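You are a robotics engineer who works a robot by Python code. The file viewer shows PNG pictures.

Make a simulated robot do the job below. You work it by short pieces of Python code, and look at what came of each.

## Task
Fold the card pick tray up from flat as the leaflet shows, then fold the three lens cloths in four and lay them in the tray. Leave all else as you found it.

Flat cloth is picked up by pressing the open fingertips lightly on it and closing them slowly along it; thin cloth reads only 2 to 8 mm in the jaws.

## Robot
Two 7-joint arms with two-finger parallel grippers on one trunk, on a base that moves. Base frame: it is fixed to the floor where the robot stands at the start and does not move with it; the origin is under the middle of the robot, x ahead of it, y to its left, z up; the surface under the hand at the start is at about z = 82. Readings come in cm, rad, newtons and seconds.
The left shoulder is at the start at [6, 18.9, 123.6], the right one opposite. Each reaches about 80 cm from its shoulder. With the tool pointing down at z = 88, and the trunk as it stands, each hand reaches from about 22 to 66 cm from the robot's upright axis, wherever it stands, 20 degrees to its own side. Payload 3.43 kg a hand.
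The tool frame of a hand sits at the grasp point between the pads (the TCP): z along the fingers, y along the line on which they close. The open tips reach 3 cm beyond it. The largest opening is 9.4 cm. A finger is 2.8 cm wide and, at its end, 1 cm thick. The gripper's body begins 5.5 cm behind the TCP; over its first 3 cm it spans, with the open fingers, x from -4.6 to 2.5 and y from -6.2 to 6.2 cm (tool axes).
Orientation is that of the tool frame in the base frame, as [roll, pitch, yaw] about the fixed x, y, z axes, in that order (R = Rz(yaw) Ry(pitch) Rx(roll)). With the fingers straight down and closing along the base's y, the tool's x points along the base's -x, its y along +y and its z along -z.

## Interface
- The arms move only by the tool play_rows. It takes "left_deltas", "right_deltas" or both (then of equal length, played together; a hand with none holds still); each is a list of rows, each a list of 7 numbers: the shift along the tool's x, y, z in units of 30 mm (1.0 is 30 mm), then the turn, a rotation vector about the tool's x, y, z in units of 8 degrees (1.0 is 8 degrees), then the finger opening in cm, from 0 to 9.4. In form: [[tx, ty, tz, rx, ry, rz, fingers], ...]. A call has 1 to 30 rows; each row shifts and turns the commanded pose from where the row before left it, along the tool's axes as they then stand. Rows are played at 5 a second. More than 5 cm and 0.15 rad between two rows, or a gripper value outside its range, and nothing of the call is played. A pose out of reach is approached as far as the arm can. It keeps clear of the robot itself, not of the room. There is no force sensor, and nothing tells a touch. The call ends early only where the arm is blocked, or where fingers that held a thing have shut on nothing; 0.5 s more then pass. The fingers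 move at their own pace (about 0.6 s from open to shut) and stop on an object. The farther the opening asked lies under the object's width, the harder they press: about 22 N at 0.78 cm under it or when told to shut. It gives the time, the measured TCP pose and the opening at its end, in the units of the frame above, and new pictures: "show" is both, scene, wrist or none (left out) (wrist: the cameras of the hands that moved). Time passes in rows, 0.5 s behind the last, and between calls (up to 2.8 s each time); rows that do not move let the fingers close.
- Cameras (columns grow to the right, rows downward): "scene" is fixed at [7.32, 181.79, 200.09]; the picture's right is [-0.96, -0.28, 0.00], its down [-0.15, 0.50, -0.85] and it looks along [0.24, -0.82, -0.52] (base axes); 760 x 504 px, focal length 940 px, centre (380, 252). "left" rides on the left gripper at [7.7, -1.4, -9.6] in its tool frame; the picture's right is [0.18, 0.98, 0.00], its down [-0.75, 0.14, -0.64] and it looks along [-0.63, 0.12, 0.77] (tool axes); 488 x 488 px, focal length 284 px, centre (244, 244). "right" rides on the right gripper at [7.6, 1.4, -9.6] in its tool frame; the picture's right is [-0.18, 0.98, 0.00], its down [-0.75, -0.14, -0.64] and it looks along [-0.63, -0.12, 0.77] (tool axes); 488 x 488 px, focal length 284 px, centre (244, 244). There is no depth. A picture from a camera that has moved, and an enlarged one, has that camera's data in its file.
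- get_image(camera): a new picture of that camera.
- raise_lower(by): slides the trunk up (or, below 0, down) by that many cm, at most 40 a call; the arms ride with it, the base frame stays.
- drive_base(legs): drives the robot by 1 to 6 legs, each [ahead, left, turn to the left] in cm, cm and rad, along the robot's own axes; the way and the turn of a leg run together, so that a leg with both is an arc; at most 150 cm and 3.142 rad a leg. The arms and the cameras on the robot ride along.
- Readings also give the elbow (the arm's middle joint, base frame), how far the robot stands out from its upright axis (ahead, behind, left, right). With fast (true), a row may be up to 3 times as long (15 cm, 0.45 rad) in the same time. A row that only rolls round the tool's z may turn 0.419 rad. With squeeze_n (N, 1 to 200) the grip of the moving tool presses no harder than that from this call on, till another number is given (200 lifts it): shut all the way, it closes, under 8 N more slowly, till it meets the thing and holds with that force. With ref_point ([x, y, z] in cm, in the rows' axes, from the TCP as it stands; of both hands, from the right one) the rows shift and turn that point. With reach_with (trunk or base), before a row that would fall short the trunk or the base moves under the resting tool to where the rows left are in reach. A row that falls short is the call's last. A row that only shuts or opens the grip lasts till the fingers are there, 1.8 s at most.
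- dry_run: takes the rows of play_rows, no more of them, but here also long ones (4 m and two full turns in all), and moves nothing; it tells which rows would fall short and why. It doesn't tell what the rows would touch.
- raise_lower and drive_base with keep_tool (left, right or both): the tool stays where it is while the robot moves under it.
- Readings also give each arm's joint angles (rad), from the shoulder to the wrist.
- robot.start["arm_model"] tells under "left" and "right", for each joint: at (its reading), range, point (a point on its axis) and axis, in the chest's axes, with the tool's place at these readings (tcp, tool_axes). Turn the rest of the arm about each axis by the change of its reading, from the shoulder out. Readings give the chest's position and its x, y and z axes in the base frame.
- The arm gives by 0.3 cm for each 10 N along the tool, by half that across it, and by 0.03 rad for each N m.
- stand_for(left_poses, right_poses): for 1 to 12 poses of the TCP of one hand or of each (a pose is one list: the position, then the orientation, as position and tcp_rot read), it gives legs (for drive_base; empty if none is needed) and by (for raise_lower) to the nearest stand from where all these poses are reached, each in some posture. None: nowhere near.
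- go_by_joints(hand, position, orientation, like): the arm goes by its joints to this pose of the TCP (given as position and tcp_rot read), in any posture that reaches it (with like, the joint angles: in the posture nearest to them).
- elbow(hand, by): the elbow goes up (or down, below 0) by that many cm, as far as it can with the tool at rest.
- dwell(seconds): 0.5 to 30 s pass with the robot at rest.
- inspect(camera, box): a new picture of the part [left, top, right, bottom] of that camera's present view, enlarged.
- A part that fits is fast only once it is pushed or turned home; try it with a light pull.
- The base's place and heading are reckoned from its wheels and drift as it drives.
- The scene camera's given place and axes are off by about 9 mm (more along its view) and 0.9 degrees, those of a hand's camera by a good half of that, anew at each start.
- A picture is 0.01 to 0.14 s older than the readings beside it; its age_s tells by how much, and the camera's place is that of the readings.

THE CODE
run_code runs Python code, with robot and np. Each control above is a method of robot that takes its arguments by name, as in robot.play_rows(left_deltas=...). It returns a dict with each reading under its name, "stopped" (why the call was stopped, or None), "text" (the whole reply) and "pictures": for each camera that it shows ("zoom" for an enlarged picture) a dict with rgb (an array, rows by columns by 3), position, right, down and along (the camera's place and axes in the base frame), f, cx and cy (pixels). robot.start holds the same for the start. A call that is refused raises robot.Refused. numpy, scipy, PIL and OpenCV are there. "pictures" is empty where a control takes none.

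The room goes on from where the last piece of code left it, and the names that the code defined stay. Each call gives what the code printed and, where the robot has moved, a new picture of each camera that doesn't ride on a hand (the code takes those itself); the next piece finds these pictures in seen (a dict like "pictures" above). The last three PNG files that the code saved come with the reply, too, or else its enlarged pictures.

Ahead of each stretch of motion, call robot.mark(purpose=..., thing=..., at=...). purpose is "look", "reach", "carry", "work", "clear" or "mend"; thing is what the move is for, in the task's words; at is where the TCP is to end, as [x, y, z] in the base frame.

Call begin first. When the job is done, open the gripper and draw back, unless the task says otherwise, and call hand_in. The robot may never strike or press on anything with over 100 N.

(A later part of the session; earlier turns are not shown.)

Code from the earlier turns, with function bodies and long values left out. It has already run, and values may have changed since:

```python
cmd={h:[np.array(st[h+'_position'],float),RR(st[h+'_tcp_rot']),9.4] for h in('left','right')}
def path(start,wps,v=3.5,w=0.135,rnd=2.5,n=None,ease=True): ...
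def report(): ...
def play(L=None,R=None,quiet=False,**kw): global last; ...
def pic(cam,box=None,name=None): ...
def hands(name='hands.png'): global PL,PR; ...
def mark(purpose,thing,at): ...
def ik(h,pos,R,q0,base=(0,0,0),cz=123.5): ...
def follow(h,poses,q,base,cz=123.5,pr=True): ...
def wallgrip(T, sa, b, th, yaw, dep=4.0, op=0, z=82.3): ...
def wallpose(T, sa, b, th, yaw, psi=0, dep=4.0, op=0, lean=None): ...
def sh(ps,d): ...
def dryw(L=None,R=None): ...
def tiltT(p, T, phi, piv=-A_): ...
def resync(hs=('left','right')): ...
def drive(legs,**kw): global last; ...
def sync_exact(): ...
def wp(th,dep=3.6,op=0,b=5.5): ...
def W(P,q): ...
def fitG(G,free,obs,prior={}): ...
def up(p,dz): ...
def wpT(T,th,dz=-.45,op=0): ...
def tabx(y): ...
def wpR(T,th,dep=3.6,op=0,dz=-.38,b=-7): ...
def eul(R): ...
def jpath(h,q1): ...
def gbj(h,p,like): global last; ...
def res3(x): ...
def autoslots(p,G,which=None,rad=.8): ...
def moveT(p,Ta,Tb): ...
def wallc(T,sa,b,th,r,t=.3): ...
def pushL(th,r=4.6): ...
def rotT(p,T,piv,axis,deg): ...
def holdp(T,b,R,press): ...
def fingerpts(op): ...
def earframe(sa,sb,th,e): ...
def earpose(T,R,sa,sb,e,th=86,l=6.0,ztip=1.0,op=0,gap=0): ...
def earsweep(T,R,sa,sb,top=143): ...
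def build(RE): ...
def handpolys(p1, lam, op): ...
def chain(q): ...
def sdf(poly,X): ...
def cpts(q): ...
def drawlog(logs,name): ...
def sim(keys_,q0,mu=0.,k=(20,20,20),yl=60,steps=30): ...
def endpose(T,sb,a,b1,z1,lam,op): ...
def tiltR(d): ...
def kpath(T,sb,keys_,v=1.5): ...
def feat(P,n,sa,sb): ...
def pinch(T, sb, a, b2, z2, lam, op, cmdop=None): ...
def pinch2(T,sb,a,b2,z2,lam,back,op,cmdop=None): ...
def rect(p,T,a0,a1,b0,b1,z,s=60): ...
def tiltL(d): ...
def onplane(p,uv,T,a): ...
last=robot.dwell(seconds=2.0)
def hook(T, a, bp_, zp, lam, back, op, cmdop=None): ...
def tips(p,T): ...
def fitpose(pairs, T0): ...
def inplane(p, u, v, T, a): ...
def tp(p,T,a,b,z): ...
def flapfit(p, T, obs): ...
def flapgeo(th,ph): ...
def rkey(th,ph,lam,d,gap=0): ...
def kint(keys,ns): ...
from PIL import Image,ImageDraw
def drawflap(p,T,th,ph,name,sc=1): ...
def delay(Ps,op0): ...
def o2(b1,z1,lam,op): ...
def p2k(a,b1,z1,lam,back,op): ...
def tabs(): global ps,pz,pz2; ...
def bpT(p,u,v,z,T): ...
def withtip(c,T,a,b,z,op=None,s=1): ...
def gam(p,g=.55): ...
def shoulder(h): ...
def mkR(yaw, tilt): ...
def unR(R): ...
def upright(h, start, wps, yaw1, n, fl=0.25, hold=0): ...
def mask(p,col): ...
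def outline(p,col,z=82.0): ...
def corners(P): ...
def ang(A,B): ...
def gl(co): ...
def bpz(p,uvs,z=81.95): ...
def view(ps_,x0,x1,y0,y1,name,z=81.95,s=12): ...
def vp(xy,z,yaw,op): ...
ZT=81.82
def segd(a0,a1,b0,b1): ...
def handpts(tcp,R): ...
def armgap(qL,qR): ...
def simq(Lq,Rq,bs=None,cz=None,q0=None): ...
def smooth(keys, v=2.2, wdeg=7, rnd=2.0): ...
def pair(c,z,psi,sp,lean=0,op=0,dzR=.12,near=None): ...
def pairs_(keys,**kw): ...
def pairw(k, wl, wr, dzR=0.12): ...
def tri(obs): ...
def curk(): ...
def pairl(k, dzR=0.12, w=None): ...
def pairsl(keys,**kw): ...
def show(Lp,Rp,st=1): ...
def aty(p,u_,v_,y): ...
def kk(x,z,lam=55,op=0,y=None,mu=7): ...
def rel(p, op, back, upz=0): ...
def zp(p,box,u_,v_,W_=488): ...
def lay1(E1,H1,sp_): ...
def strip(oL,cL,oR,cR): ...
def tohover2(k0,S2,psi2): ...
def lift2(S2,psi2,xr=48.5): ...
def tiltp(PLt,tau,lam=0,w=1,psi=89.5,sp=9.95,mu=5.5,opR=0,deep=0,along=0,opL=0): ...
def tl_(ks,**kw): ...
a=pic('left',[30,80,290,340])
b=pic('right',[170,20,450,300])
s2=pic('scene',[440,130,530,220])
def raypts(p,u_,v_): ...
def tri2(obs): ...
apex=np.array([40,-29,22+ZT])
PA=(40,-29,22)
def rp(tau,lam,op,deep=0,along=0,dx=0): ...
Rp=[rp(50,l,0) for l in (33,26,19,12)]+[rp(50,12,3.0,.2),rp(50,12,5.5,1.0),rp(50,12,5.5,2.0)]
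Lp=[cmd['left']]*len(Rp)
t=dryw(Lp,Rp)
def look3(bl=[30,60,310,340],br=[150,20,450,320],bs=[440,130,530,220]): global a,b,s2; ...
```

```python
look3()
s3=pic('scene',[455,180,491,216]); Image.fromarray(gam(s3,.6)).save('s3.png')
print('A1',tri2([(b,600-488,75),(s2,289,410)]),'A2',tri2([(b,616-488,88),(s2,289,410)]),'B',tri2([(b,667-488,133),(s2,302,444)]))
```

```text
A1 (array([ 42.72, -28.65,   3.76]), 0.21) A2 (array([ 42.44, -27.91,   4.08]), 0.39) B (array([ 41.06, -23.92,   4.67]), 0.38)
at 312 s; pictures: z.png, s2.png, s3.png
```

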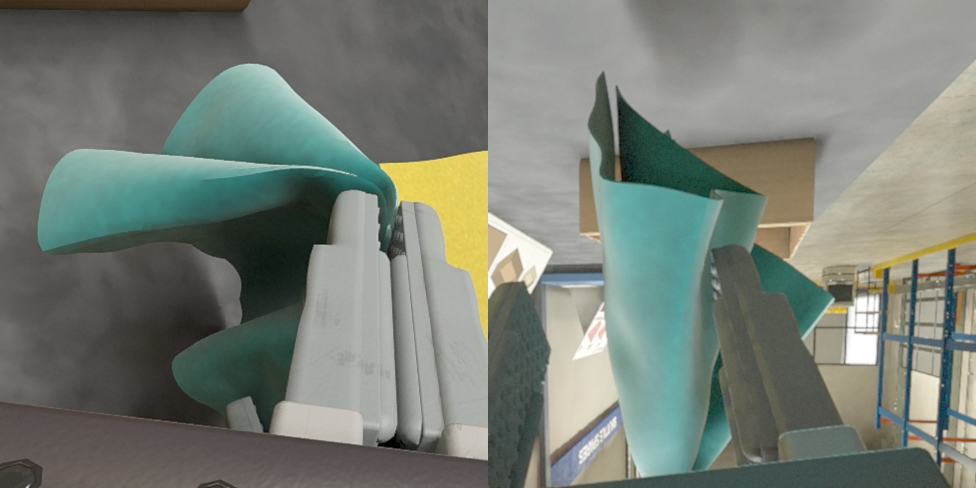

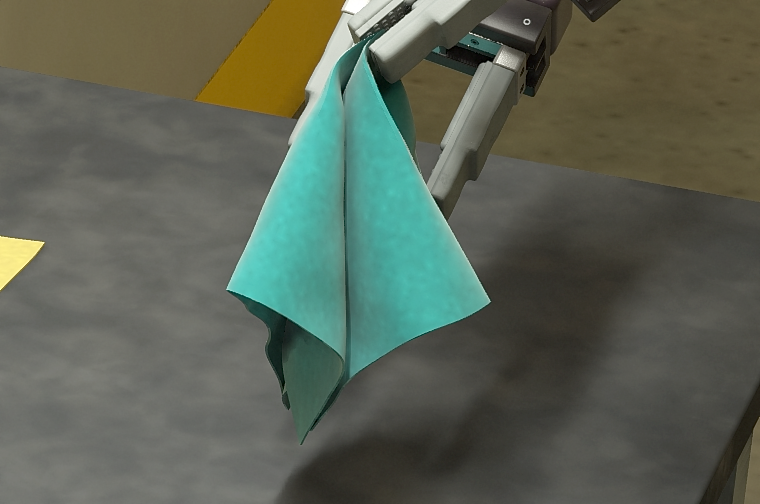

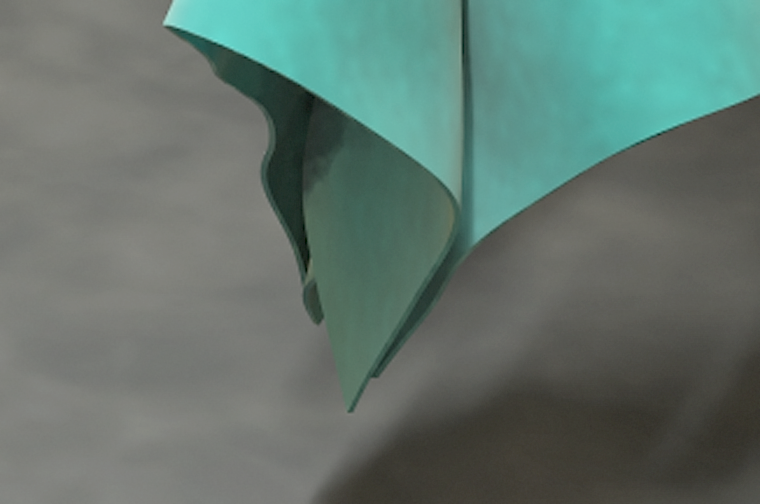

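```python
c=cmd['right']; r0=[c[0]-2.5*c[1][:,2],c[1],5.5]; r1=[c[0]-5.5*c[1][:,2]+[0,-.5,-.5],c[1],5.5]
Rp=[r0,r1]+upright('right',r1,[[np.array([41,-52.,98.]),None,4.4]],100,12,fl=.5)
def lp(x,y,z,tau,lam,psi=89.5,op=0): return tiltp((x,y,z),tau,lam,1,psi=psi,opL=op)[0]
Lk=kint([(40,-29,22,50,40,89.5),(40,-29,22,50,40,89.5),(52,-31,20.5,32,42,89.5)],[3,11])
Lp=[lp(*k) for k in Lk]
t=dryw(Lp,Rp); print(t); show(Lp,Rp,1)
```

```text
every row is in reach
min gaps 2.7 3.4 4.1 ikerr 0.0
L [[1.51, -0.96], [1.53, -0.96], [1.54, -0.96], [1.52, -0.93], [1.5, -0.9], [1.49, -0.88], [1.47, -0.85], [1.45, -0.82], [1.43, -0.79], [1.42, -0.76], [1.41, -0.73], [1.39, -0.7], [1.38, -0.66], [1.38, -0.63]]
R [[-1.27, -0.95], [-1.35, -0.96], [-1.21, -0.86], [-1.04, -0.77], [-0.84, -0.7], [-0.63, -0.59], [-0.41, -0.42], [-0.0, -0.28], [-0.0, -0.16], [-0.02, -0.03], [0.0, 0.1], [0.0, 0.22], [0.0, 0.35], [0.0, 0.47]]
at 312 s; pictures: scene
```

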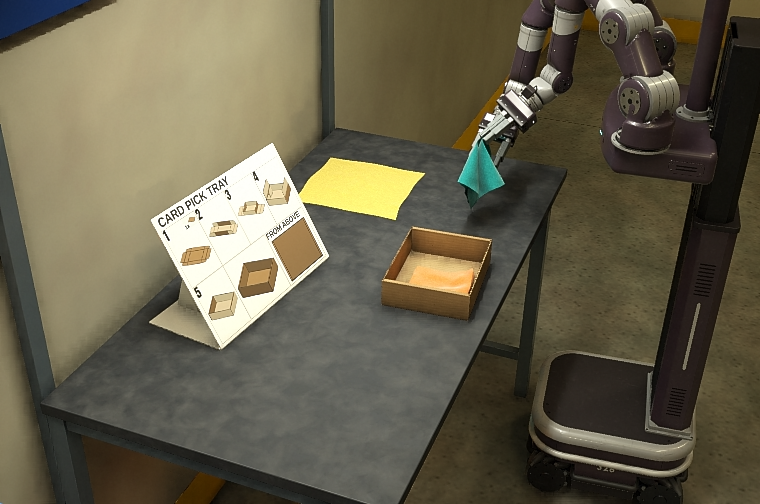

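```python
mark('mend','teal lens cloth',Lp[-1][0]); play(Lp,Rp)
hands('h.png')
s2=pic('scene',[390,120,520,230]); Image.fromarray(gam(s2,.8)).save('s2.png')
```

```text
Traceback (most recent call last):
  File "code219", line 1, in <module>
    mark('mend','teal lens cloth',Lp[-1][0]); play(Lp,Rp)
                                              ~~~~^^^^^^^
  File "code10", line 60, in play
    r=robot.play_rows(**{h+'_deltas':torows(cmd[h],p[i:j]) for h,p in d.items()},show='none',**kw); last=r
Refused: row 7 steps farther than a row can; nothing moved
at 312 s; pictures: scene
```

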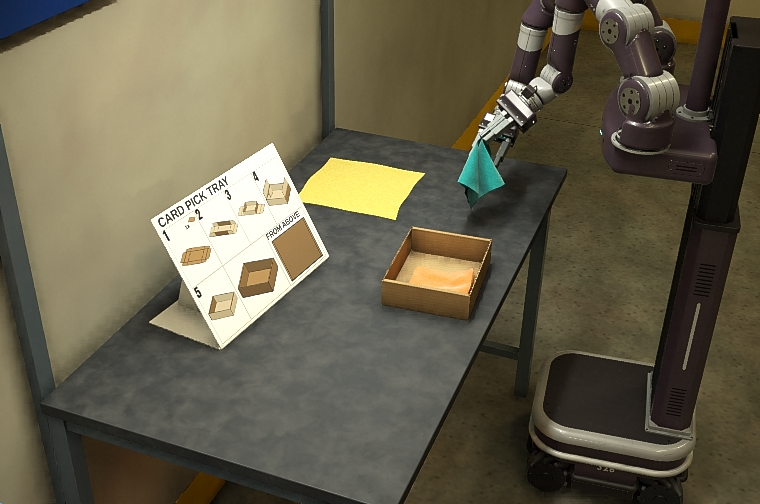

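```python
Rp=[r0,r1]+upright('right',r1,[[np.array([41,-52.,98.]),None,4.4]],100,14,fl=.55)
Lk=kint([(40,-29,22,50,40,89.5),(40,-29,22,50,40,89.5),(52,-31,20.5,32,42,89.5)],[3,13]); Lp=[lp(*k) for k in Lk]
def steps(h,P): Q=[cmd[h]]+P; return round(max(ang(a_[1],b_[1]) for a_,b_ in zip(Q,Q[1:])),3),round(max(np.linalg.norm(a_[0]-b_[0]) for a_,b_ in zip(Q,Q[1:])),2)
t=dryw(Lp,Rp); print(t,steps('left',Lp),steps('right',Rp))
if 'every row' in t and steps('right',Rp)[0]<.15:
    mark('mend','teal lens cloth',Lp[-1][0]); play(Lp,Rp)
    hands('h.png')
    s2=pic('scene',[390,120,520,230]); Image.fromarray(gam(s2,.8)).save('s2.png')
```

```text
every row is in reach (0.024, np.float64(0.93)) (0.131, np.float64(3.2))
left at [ 49.94 -31.83 104.5 ] meas-cmd [-0.05  0.08  0.15] rot err deg [ 0.23 -0.01  0.09] open 0.46 q [-0.49  0.73  0.12  1.95  1.25 -0.67 -2.71]
right at [ 40.94 -51.88  98.19] meas-cmd [-0.06  0.12  0.19] rot err deg [-0.26  0.16 -0.1 ] open 4.61 q [-0.17  0.83 -0.06  2.01 -0.01  0.36 -1.56]
t 315.7 chest [-2.6, -39.61, 123.13]
at 316 s; pictures: scene, h.png, s2.png
```

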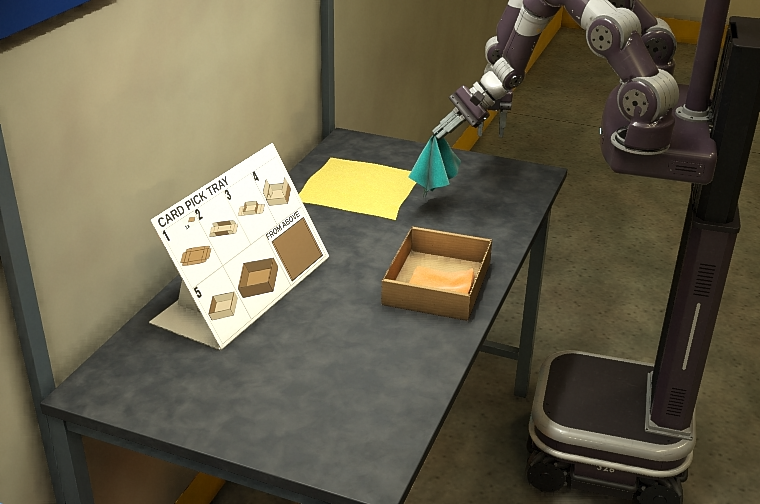

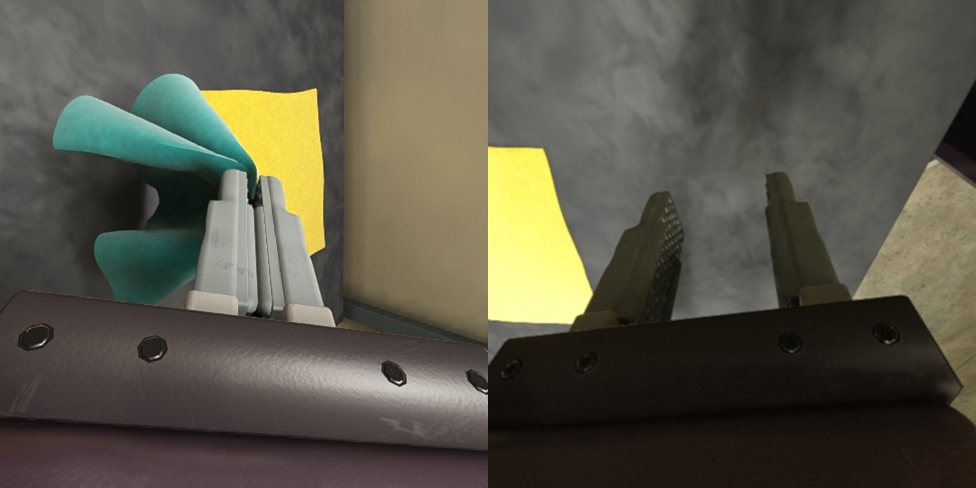

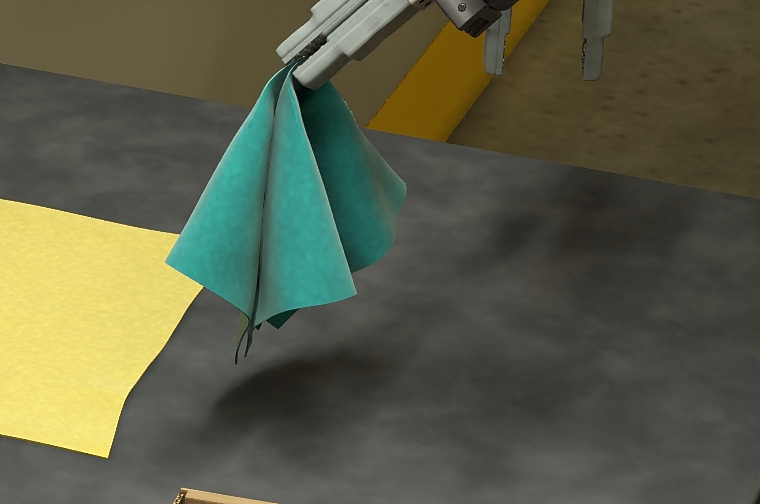

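```python
def onray(p,u_,v_,C,r):
    o,d=raypts(p,u_,v_); w_=o-C; b_=w_@d; disc=b_*b_-(w_@w_-r*r)
    ts=[-b_] if disc<0 else [-b_-np.sqrt(disc),-b_+np.sqrt(disc)]
    return [np.round(o+t_*d-[0,0,ZT],1).tolist() for t_ in ts]
apex=np.array([52,-31,20.5+ZT])+[.4,-.4,0]
for uv in ((236,363),(246,355),(278,327),(257,328)): print(uv,onray(s2,*uv,apex,18.2))
def rgrab(tip,tau,az,op):
    # right hand, fingers pointing toward azimuth az, tau from the vertical, jaws level, camera underneath
    R=mkR(az,tau*np.array([np.cos(np.radians(az)),np.sin(np.radians(az))])); return [np.array([tip[0],tip[1],ZT+tip[2]])-3*R[:,2],R,op]
def swing(h,start,goal,n,tcross=22):
    # from upright: lean back in the arm's plane past the wrist's straight point, then on to the goal
    y0,t0=unR(start[1]); y1,t1=unR(goal[1]); out=[]; n1=int(np.ceil(tcross/7.))
    P=path(start,[[goal[0],start[1],goal[2]]],n=n)
    for i,p_ in enumerate(P):
        r=p_[0][:2]-shoulder(h); r/=np.linalg.norm(r); s=(i+1)/n
        t_=r*tcross*(i+1)/n1 if i<n1 else r*tcross+(t1-r*tcross)*(i+1-n1)/(n-n1)
        out.append([p_[0],mkR(y0+(y1-y0)*s,t_),p_[2]])
    return out
goal=rgrab((50,-37,12),80,80,6.0)
Rp=swing('right',cmd['right'],goal,14,28)
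Lp=[lp(*k) for k in kint([Lk[-1],(50,-27.5,28,48,44,89.5),(50,-27.5,28,48,44,89.5)],[8,6])]
print(dryw(Lp,Rp),steps('right',Rp)); show(Lp,Rp)
```

```text
(236, 363) [[52.2, -16.9, 9.5], [55.0, -29.5, 2.6]]
(246, 355) [[51.5, -16.3, 10.4], [54.7, -30.9, 2.5]]
(278, 327) [[49.6, -15.1, 13.0], [53.7, -34.5, 2.6]]
(257, 328) [[50.7, -15.0, 12.8], [54.8, -33.9, 2.6]]
every row is in reach (0.143, np.float64(1.17))
min gaps 6.3 7.7 8.5 ikerr 0.17
L [[1.3, -0.68], [1.35, -0.7], [1.39, -0.72], [1.42, -0.74], [1.4, -0.77], [1.39, -0.81], [1.38, -0.84], [1.37, -0.87], [1.37, -0.87], [1.37, -0.87], [1.37, -0.87], [1.37, -0.87], [1.37, -0.87], [1.37, -0.87]]
R [[0.0, 0.2], [0.01, 0.05], [-0.0, -0.12], [-0.0, -0.3], [-0.49, -0.34], [-0.83, -0.43], [-1.07, -0.53], [-1.23, -0.64], [-1.34, -0.76], [-1.41, -0.88], [-1.46, -1.0], [-1.49, -1.12], [-1.5, -1.24], [-1.5, -1.35]]
at 318 s; pictures: scene
```

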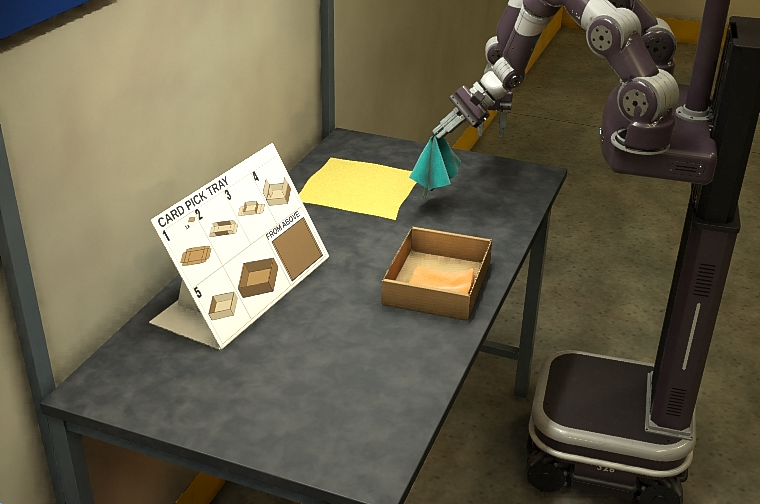

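```python
import inspect as _insp
print(report() if callable(report) else '')
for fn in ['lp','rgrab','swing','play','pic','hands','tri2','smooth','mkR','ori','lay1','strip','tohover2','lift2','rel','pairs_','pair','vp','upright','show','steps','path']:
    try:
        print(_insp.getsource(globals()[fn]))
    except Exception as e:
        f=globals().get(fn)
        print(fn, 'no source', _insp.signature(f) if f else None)
```

```text
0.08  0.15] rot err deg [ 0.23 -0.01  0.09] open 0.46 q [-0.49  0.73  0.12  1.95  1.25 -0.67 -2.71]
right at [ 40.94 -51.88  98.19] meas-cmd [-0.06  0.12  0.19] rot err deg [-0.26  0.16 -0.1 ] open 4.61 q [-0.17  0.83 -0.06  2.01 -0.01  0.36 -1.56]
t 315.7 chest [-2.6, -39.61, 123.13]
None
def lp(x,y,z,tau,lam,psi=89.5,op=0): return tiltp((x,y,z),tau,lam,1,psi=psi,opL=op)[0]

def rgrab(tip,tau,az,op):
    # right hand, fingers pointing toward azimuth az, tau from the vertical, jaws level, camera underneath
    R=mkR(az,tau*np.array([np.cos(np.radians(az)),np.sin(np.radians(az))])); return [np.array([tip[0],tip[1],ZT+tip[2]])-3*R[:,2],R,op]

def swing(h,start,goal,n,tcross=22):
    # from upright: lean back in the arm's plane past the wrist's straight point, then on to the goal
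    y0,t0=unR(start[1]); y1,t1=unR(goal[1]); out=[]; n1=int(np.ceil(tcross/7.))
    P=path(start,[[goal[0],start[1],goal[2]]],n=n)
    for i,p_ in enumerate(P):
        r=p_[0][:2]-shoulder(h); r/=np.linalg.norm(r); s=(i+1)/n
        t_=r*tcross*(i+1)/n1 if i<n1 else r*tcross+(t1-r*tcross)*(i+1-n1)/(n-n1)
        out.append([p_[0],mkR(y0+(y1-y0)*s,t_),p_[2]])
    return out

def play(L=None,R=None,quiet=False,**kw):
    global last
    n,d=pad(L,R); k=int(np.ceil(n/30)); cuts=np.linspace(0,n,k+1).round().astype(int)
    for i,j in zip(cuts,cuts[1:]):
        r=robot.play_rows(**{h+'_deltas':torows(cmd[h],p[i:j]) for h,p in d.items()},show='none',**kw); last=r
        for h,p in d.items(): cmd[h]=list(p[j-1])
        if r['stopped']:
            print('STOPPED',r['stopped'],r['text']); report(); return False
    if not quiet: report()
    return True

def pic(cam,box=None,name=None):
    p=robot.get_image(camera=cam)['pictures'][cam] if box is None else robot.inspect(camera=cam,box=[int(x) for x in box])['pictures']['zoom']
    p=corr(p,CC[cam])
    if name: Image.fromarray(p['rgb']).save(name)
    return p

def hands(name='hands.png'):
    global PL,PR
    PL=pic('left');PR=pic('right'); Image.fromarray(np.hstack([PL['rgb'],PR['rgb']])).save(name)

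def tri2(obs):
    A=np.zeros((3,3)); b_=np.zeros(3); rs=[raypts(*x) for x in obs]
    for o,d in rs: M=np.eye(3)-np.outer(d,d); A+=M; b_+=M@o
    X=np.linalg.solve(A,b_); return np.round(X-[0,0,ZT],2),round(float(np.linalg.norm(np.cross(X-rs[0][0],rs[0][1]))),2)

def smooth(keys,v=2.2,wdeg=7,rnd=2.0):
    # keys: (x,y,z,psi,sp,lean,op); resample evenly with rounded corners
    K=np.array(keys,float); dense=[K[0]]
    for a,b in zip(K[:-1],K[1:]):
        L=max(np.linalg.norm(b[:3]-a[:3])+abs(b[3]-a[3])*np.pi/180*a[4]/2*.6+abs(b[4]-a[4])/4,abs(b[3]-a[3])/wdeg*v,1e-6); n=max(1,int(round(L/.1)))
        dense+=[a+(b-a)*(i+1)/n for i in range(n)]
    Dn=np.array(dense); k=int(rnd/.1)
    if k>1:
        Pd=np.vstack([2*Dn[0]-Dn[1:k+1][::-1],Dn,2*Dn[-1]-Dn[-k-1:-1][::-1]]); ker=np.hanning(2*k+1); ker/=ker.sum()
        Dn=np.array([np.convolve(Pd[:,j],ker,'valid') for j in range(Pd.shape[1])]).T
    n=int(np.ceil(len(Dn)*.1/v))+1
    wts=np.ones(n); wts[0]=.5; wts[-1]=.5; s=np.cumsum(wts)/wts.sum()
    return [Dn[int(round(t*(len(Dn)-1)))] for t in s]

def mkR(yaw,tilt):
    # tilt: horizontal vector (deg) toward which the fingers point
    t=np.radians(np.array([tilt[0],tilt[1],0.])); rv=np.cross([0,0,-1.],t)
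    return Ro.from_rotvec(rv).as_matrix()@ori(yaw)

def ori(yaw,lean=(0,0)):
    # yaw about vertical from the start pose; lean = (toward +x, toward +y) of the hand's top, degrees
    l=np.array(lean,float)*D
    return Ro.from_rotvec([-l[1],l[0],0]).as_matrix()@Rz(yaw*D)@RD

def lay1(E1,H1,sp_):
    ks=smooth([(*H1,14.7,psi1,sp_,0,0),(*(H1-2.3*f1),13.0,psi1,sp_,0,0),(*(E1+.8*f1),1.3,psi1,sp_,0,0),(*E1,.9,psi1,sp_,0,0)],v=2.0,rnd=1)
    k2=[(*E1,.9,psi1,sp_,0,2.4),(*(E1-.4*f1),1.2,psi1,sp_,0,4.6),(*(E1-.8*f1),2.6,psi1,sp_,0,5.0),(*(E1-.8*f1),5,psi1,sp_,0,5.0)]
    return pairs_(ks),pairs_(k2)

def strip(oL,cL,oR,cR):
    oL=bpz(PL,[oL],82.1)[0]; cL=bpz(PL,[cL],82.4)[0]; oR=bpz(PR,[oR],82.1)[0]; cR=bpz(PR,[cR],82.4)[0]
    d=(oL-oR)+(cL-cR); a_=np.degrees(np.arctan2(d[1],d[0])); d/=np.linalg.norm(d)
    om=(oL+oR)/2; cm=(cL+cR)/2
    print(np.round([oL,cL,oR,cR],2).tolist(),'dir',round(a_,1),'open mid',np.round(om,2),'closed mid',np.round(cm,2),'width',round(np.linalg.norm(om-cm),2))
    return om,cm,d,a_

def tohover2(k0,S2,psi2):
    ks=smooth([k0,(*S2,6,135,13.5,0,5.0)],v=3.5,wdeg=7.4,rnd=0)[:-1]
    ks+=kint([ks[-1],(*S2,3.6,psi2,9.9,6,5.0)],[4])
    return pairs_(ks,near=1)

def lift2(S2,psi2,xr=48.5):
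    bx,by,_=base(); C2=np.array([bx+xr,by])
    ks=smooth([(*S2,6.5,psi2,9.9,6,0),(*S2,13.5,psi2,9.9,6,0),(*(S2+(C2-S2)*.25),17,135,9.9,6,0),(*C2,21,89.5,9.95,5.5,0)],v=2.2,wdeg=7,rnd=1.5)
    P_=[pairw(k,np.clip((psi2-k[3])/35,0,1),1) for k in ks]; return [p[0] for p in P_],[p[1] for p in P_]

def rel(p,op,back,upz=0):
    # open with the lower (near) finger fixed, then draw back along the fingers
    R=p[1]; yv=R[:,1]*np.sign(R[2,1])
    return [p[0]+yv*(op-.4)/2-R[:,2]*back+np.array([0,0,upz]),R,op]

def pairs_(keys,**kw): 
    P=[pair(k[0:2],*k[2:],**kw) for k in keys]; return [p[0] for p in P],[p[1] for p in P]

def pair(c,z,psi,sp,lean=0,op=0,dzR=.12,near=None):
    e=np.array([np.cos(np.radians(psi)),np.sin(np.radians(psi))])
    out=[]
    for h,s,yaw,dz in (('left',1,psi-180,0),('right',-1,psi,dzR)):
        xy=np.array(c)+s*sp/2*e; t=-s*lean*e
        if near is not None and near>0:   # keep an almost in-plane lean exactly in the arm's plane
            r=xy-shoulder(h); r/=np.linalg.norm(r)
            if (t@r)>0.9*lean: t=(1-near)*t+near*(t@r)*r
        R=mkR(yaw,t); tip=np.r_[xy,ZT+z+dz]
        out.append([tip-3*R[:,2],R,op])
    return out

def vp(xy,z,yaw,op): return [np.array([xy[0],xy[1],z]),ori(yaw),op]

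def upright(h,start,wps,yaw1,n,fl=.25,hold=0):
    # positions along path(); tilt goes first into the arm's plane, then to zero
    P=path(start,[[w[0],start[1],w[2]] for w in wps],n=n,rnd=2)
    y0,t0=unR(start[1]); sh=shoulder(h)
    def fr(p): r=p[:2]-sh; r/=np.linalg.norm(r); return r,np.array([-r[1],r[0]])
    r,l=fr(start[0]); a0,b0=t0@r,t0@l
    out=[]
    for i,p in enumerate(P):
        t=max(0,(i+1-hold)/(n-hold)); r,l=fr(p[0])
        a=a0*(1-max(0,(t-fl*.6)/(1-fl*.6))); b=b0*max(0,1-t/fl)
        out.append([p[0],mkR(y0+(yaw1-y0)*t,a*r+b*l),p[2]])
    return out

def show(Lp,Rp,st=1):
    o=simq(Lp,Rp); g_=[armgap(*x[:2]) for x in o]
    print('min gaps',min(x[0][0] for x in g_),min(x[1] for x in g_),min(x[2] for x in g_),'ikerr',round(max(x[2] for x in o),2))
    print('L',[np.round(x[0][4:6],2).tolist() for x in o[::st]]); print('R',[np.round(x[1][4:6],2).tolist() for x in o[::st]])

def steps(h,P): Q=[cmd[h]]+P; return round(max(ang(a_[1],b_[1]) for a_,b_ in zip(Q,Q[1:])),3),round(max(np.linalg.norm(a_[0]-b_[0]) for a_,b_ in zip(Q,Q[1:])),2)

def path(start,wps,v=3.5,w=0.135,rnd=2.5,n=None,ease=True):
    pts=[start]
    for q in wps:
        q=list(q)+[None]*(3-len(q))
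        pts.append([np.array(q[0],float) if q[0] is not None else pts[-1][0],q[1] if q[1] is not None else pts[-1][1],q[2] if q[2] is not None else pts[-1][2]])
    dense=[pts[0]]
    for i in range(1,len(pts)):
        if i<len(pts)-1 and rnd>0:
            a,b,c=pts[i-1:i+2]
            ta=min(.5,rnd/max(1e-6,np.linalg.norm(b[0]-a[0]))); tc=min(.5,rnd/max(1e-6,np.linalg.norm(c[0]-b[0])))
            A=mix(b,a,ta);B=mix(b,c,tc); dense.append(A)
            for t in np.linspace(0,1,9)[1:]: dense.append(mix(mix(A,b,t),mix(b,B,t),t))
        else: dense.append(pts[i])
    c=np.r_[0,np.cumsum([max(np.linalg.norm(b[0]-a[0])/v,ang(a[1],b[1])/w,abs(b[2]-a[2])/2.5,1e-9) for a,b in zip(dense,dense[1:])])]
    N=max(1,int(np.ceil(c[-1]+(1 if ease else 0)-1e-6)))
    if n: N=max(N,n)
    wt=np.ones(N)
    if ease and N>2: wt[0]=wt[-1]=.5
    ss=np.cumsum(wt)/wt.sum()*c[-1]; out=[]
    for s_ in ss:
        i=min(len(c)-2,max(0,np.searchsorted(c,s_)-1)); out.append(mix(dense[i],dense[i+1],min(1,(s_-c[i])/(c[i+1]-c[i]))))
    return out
at 318 s; pictures: none, as the robot has not moved
```

```python
ps=pic('scene',None,'s.png'); pz=pic('scene',[380,110,580,260],'z.png'); hands('h.png')
print(len(Lp),len(Rp)); print(dryw(Lp,Rp))
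print(np.round(goal[0],2),np.round(goal[1],2),goal[2])
```

```text
14 14
every row is in reach
[ 49.49 -39.91  94.34] [[-0.03 -0.98  0.17]
 [-0.17  0.17  0.97]
 [-0.98  0.   -0.17]] 6.0
at 318 s; pictures: scene, s.png, z.png, h.png
```

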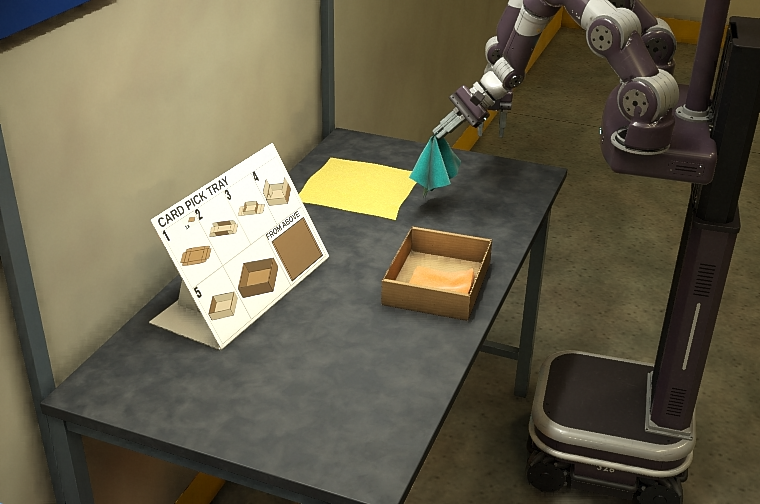

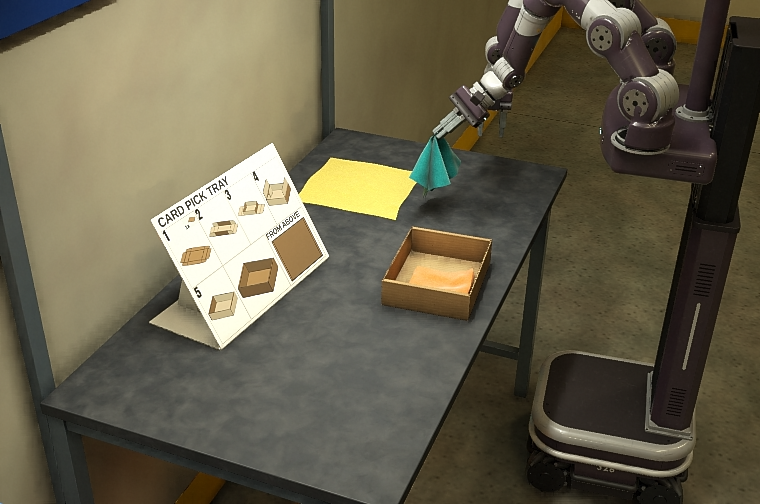

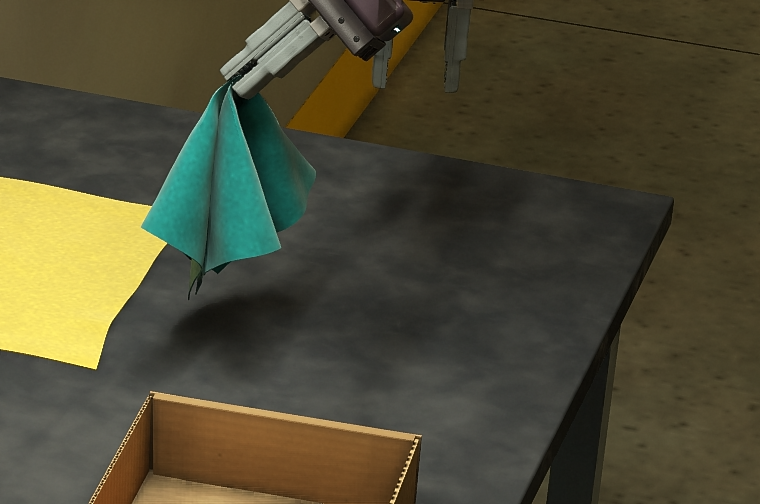

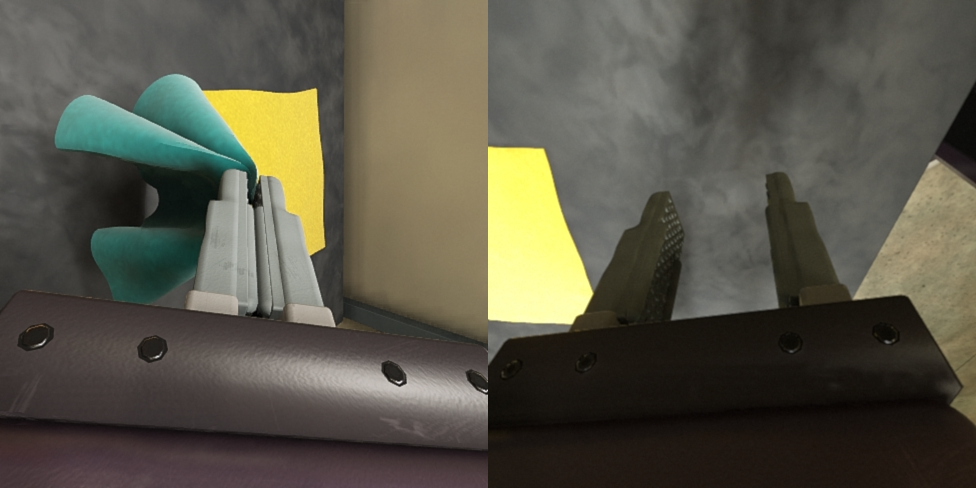

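```python
print(steps('left',Lp),steps('right',Rp)); show(Lp,Rp,3)
mark('mend','teal lens cloth',goal[0])
play(Lp,Rp)
robot.dwell(seconds=0.6)
pz=pic('scene',[380,90,580,240],'z.png'); hands('h.png')
```

```text
(0.035, np.float64(1.0)) (0.143, np.float64(1.17))
min gaps 6.3 7.7 8.5 ikerr 0.17
L [[1.3, -0.68], [1.42, -0.74], [1.38, -0.84], [1.37, -0.87], [1.37, -0.87]]
R [[0.0, 0.2], [-0.0, -0.3], [-1.07, -0.53], [-1.41, -0.88], [-1.5, -1.24]]
left at [ 47.87 -28.79 111.65] meas-cmd [-0.04  0.1   0.18] rot err deg [-0.08  0.08  0.15] open 0.46 q [-0.53  0.59  0.07  2.08  1.4  -0.86 -3.02]
right at [ 49.41 -39.86  94.53] meas-cmd [-0.08  0.05  0.19] rot err deg [-0.13  0.01 -0.01] open 5.9 q [ 0.03  1.49 -0.07  1.46 -1.48 -1.36  0.27]
t 321.4 chest [-2.59, -39.62, 123.13]
at 322 s; pictures: scene, z.png, h.png
```

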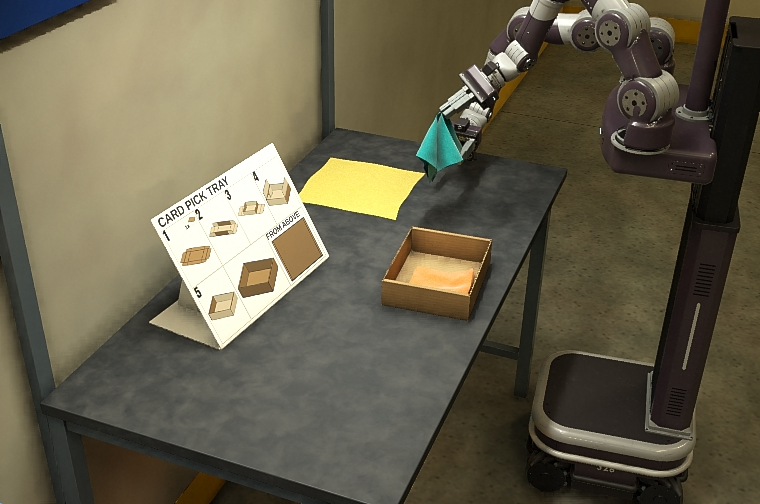

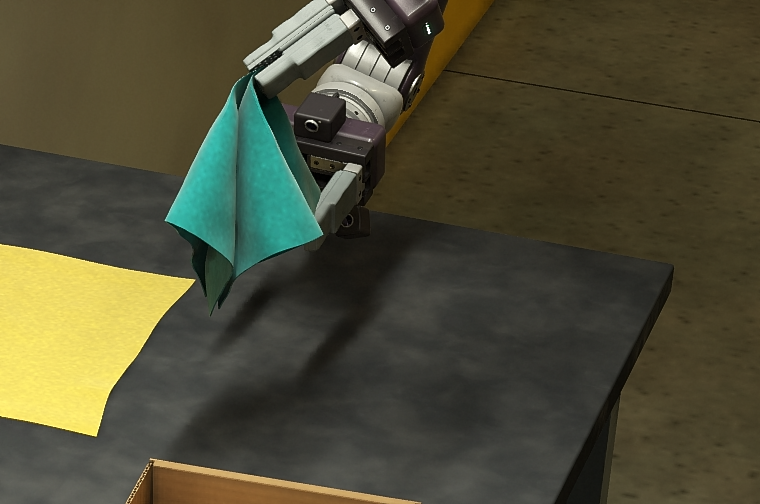

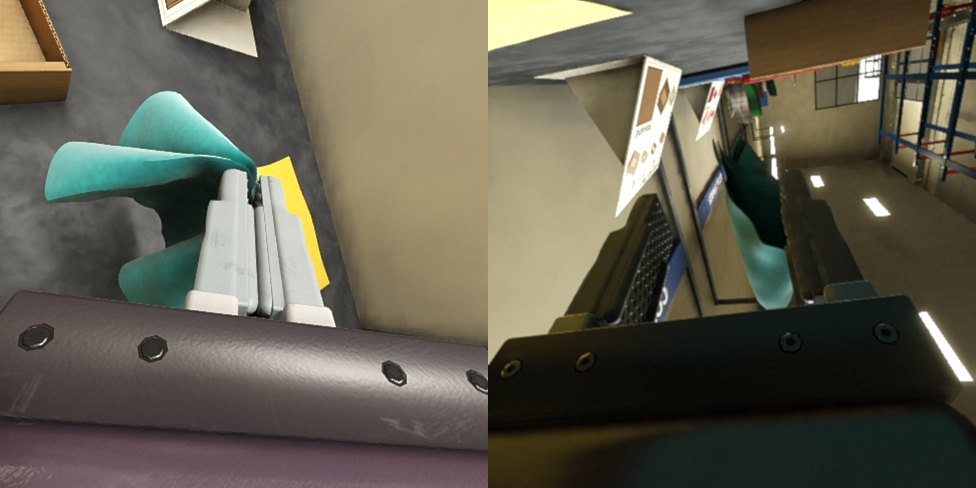

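```python
zr=pic('right',[190,100,330,240],'zr.png'); zs=pic('scene',[410,145,470,185],'zs.png')
im=np.array(Image.open('zr.png')).astype(float); Image.fromarray((255*(im/255)**.5).astype(np.uint8)).save('zr.png')
im=np.array(Image.open('zs.png')).astype(float); Image.fromarray((255*(im/255)**.6).astype(np.uint8)).save('zs.png')
print(zr['rgb'].shape,zs['rgb'].shape)
```

```text
(488, 488, 3) (504, 760, 3)
at 322 s; pictures: zr.png, zs.png
```

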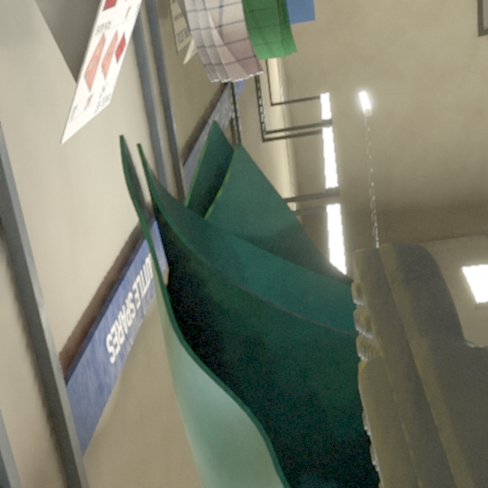

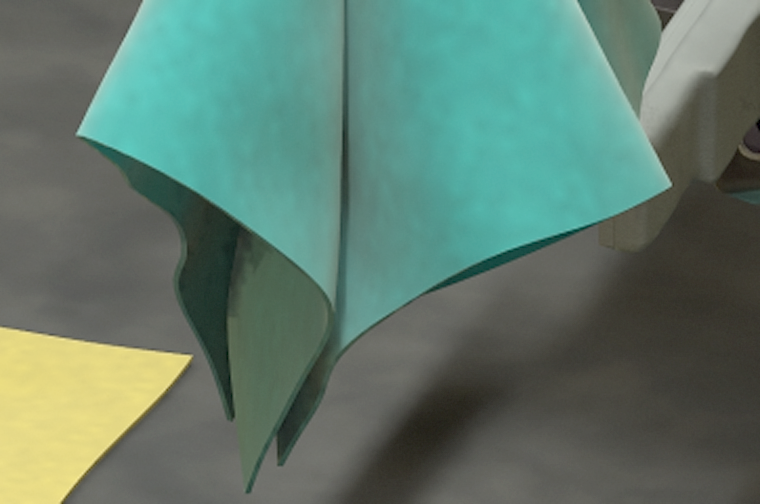

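```python
for a_ in [(122,135),(140,144),(215,121),(240,143)]:
    for b_ in [(232,420),(248,492),(281,465)]:
        print(a_,b_,tri2([(zr,*a_),(zs,*b_)]))
print(np.round(cmd['right'][0]+3*cmd['right'][1][:,2]-[0,0,ZT],2), np.round(cmd['left'][0]+3*cmd['left'][1][:,2]-[0,0,ZT],2))
C=cmd['left'][0]+2.5*cmd['left'][1][:,2]
for a_ in [(122,135),(140,144),(215,121),(240,143)]: print(onray(zr,*a_,C,19.3))
```

```text
(122, 135) (232, 420) (array([ 53.19, -26.07,  10.49]), 0.13)
(122, 135) (248, 492) (array([ 52.97, -25.29,  10.01]), 0.59)
(122, 135) (281, 465) (array([ 52.59, -26.75,   9.87]), 0.49)
(140, 144) (232, 420) (array([ 53.02, -25.29,  10.88]), 0.14)
(140, 144) (248, 492) (array([ 52.79, -24.5 ,  10.42]), 0.58)
(140, 144) (281, 465) (array([ 52.42, -25.99,  10.25]), 0.48)
(215, 121) (232, 420) (array([ 52.06, -22.83,  11.55]), 0.85)
(215, 121) (248, 492) (array([ 51.82, -21.76,  11.17]), 0.16)
(215, 121) (281, 465) (array([ 51.51, -23.42,  10.96]), 0.21)
(240, 143) (232, 420) (array([ 51.74, -21.19,  12.45]), 0.78)
(240, 143) (248, 492) (array([ 51.49, -20.1 ,  12.1 ]), 0.1)
(240, 143) (281, 465) (array([ 51.2 , -21.83,  11.83]), 0.16)
[ 50. -37.  12.] [ 50.  -27.5  28. ]
[[51.3, -31.8, 9.5], [54.9, -20.3, 11.3]]
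[[50.9, -32.4, 9.6], [54.7, -19.1, 11.8]]
[[49.5, -32.0, 9.5], [52.4, -18.5, 11.6]]
[[49.0, -33.0, 9.7], [52.1, -16.7, 12.6]]
at 322 s; pictures: none, as the robot has not moved
```

```python
C=cmd['left'][0]+2.5*cmd['left'][1][:,2]
print('Ma L',onray(PL,95,240,C,14),onray(PL,112,298,C,14),'R',onray(PR,282,306,C,14))
print('Mo2',tri2([(PL,50,172),(zs,670,185)]),'Mo1',tri2([(PL,168,93),(zs,78,133)]))
zl=pic('left',[20,60,300,340],'zl.png'); zr2=pic('right',[170,110,390,330],'zr.png')
im=np.array(Image.open('zr.png')).astype(float); Image.fromarray((255*(im/255)**.5).astype(np.uint8)).save('zr.png')
print(np.round(PR['position']-np.array([0,0,ZT]),1),np.round(PL['position']-np.array([0,0,ZT]),1))
```

```text
Ma L [[41.2, -27.0, 39.4], [45.5, -26.0, 15.0]] [[41.2, -26.9, 39.4], [44.7, -30.5, 15.5]] R [[48.2, -37.5, 18.4], [52.1, -17.3, 37.2]]
Mo2 (array([ 44.06, -21.64,  19.28]), 0.15) Mo1 (array([ 54.22, -18.05,  20.01]), 0.65)
[ 45.7 -50.1   6.7] [ 41.2 -27.   38.9]
at 322 s; pictures: zl.png, zr.png
```

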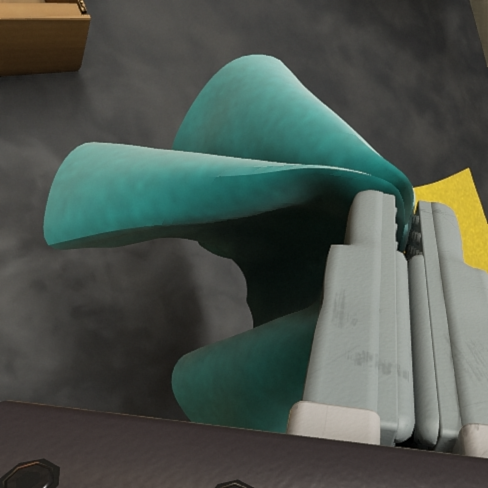

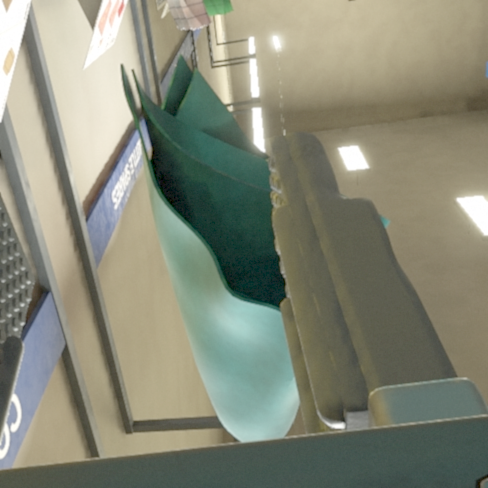

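```python
g1=rgrab((52.2,-30,11.6),80,80,5.0)
P=path(cmd['right'],[g1],v=2.5); print(dryw(None,P))
mark('mend','teal lens cloth',g1[0]); play(None,P)
zr3=pic('right',[150,80,370,300],'zr.png'); zs3=pic('scene',[405,140,480,190],'zs.png')
for n_,g_ in (('zr.png',.45),('zs.png',.6)):
    im=np.array(Image.open(n_)).astype(float); Image.fromarray((255*(im/255)**g_).astype(np.uint8)).save(n_)
```

```text
every row is in reach
left at [ 47.89 -28.76 111.63] meas-cmd [-0.02  0.13  0.16] rot err deg [-0.13  0.13  0.25] open 0.46 q [-0.53  0.59  0.07  2.08  1.4  -0.86 -3.02]
right at [ 51.58 -32.85  94.14] meas-cmd [-0.11  0.06  0.2 ] rot err deg [-0.16  0.17  0.16] open 4.9 q [-0.12  1.55 -0.1   1.32 -1.36 -1.3   0.37]
t 324.0 chest [-2.57, -39.59, 123.13]
at 324 s; pictures: scene, zr.png, zs.png
```

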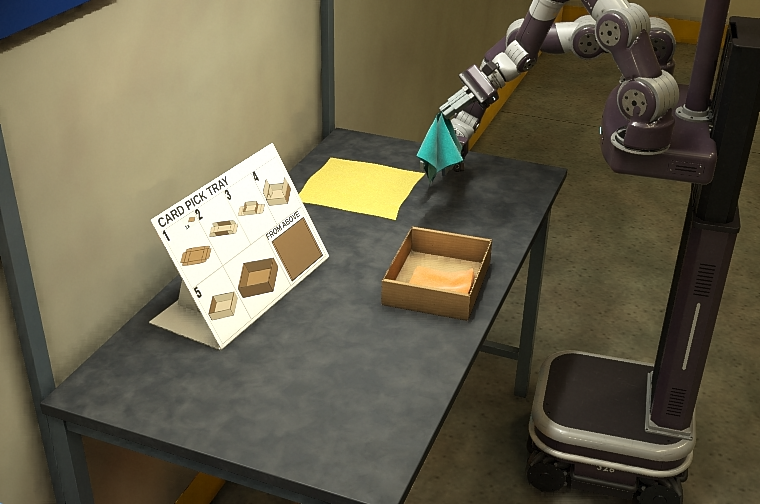

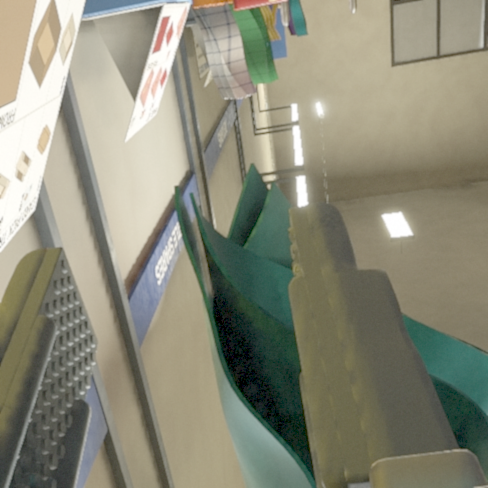

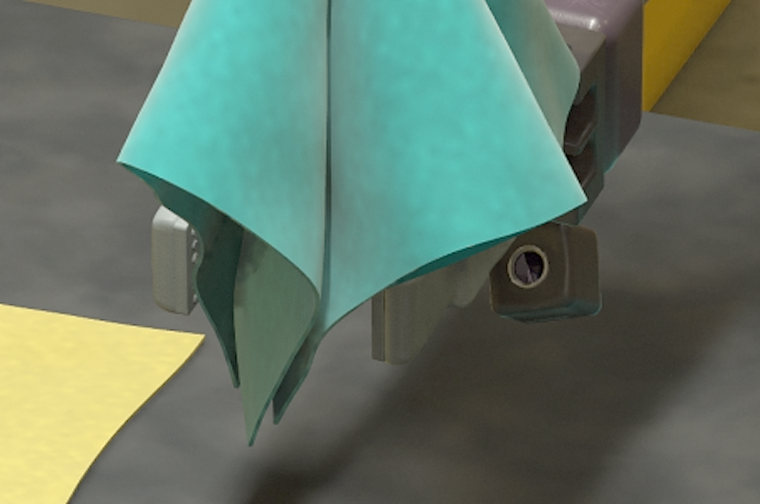

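```python
T1=[(zr,122,135),(zr3,177,187)];T2=[(zr,140,144),(zr3,194,193)];T3=[(zr,215,121),(zr3,252,164)];T4=[(zr,240,143),(zr3,274,183)]
for T,s_ in ((T1,(237,386)),(T2,(237,386)),(T3,(250,446)),(T4,(274,424))): print(tri2(T),tri2(T+[(zs3,*s_)]))
# where the scene camera shows my own finger tips
Rr=cmd['right'][1]; tip=np.array(last['right_position'] if 'right_position' in last else cmd['right'][0])+3*Rr[:,2]
def proj_(p,X): d=np.array(X)-p['position']; return np.round([p['cx']+p['f']*(d@p['right'])/(d@p['along']),p['cy']+p['f']*(d@p['down'])/(d@p['along'])])
for sy in (-1,1):
    for sx in (-1,1): print(sy,sx,proj_(zs3,tip+sy*2.45*Rr[:,1]+sx*1.4*Rr[:,0]),proj_(zr3,tip+sy*2.45*Rr[:,1]+sx*1.4*Rr[:,0]))
```

```text
(array([ 52.91, -26.72,  10.27]), 0.01) (array([ 53.16, -26.06,  10.47]), 0.11)
(array([ 52.6 , -26.36,  10.59]), 0.02) (array([ 52.98, -25.23,  10.9 ]), 0.12)
(array([ 51.67, -21.92,  11.02]), 0.01) (array([ 51.77, -21.7 ,  11.13]), 0.09)
(array([ 50.92, -22.67,  11.55]), 0.02) (array([ 51.17, -21.62,  11.86]), 0.11)
-1 -1 [229. 220.] [107. 347.]
-1 1 [232. 310.] [ 72. 251.]
1 -1 [407. 260.] [301. 318.]
1 1 [409. 351.] [289. 213.]
at 324 s; pictures: none, as the robot has not moved
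```

```python
g2=rgrab((52.85,-25.6,11.25),80,80,4.0)
P=path(cmd['right'],[g2],v=2.2); P+=[[g2[0],g2[1],o_] for o_ in (2.6,1.3,0)]
mark('mend','teal lens cloth',g2[0]); play(None,P)
zr4=pic('right',[150,130,370,350],'zr.png'); zs4=pic('scene',[405,140,480,190],'zs.png')
for n_,g_ in (('zr.png',.45),('zs.png',.6)):
    im=np.array(Image.open(n_)).astype(float); Image.fromarray((255*(im/255)**g_).astype(np.uint8)).save(n_)
```

```text
left at [ 47.89 -28.75 111.63] meas-cmd [-0.02  0.14  0.16] rot err deg [-0.08  0.08  0.15] open 0.46 q [-0.53  0.59  0.07  2.08  1.4  -0.86 -3.02]
right at [ 52.23 -28.44  93.74] meas-cmd [-0.11  0.07  0.15] rot err deg [-0.03  0.22  0.15] open 0.74 q [-0.22  1.6  -0.12  1.22 -1.28 -1.25  0.42]
t 330.9 chest [-2.57, -39.57, 123.13]
at 331 s; pictures: scene, zr.png, zs.png
```

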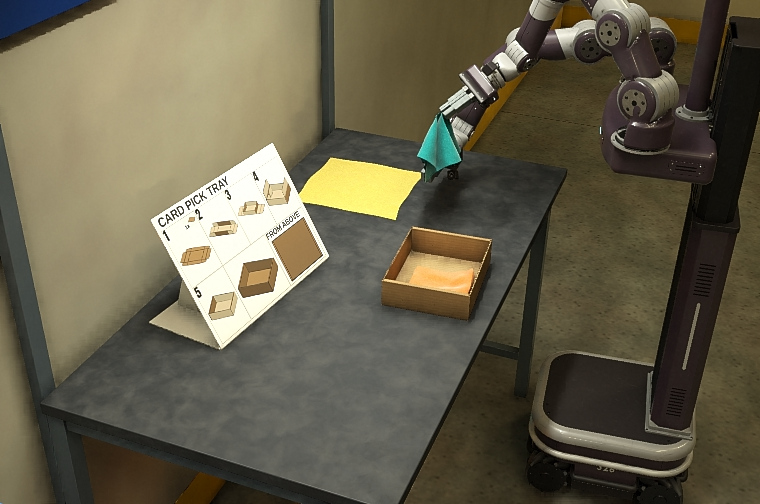

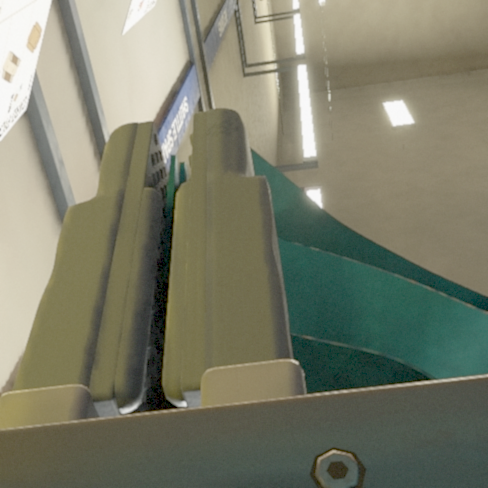

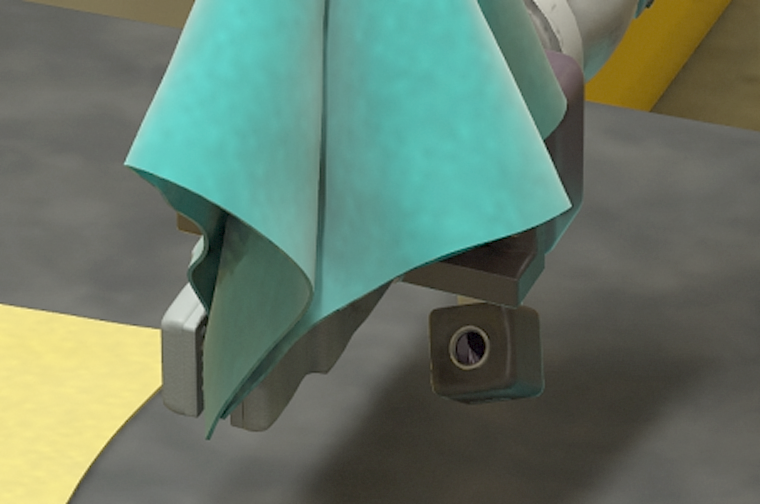

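```python
last=robot.dwell(seconds=0.5); report()
zr4=pic('right',[195,165,275,245],'zr.png'); zs4=pic('scene',[415,160,445,186],'zs.png')
for n_,g_ in (('zr.png',.45),('zs.png',.6)):
    im=np.array(Image.open(n_)).astype(float); Image.fromarray((255*(im/255)**g_).astype(np.uint8)).save(n_)
```

```text
left at [ 47.89 -28.75 111.63] meas-cmd [-0.02  0.14  0.16] rot err deg [-0.08  0.08  0.15] open 0.46 q [-0.53  0.59  0.07  2.08  1.4  -0.86 -3.02]
right at [ 52.23 -28.44  93.74] meas-cmd [-0.11  0.07  0.15] rot err deg [-0.03  0.22  0.15] open 0.74 q [-0.22  1.6  -0.12  1.22 -1.28 -1.25  0.42]
t 331.4 chest [-2.57, -39.57, 123.13]
at 331 s; pictures: scene, zr.png, zs.png
```

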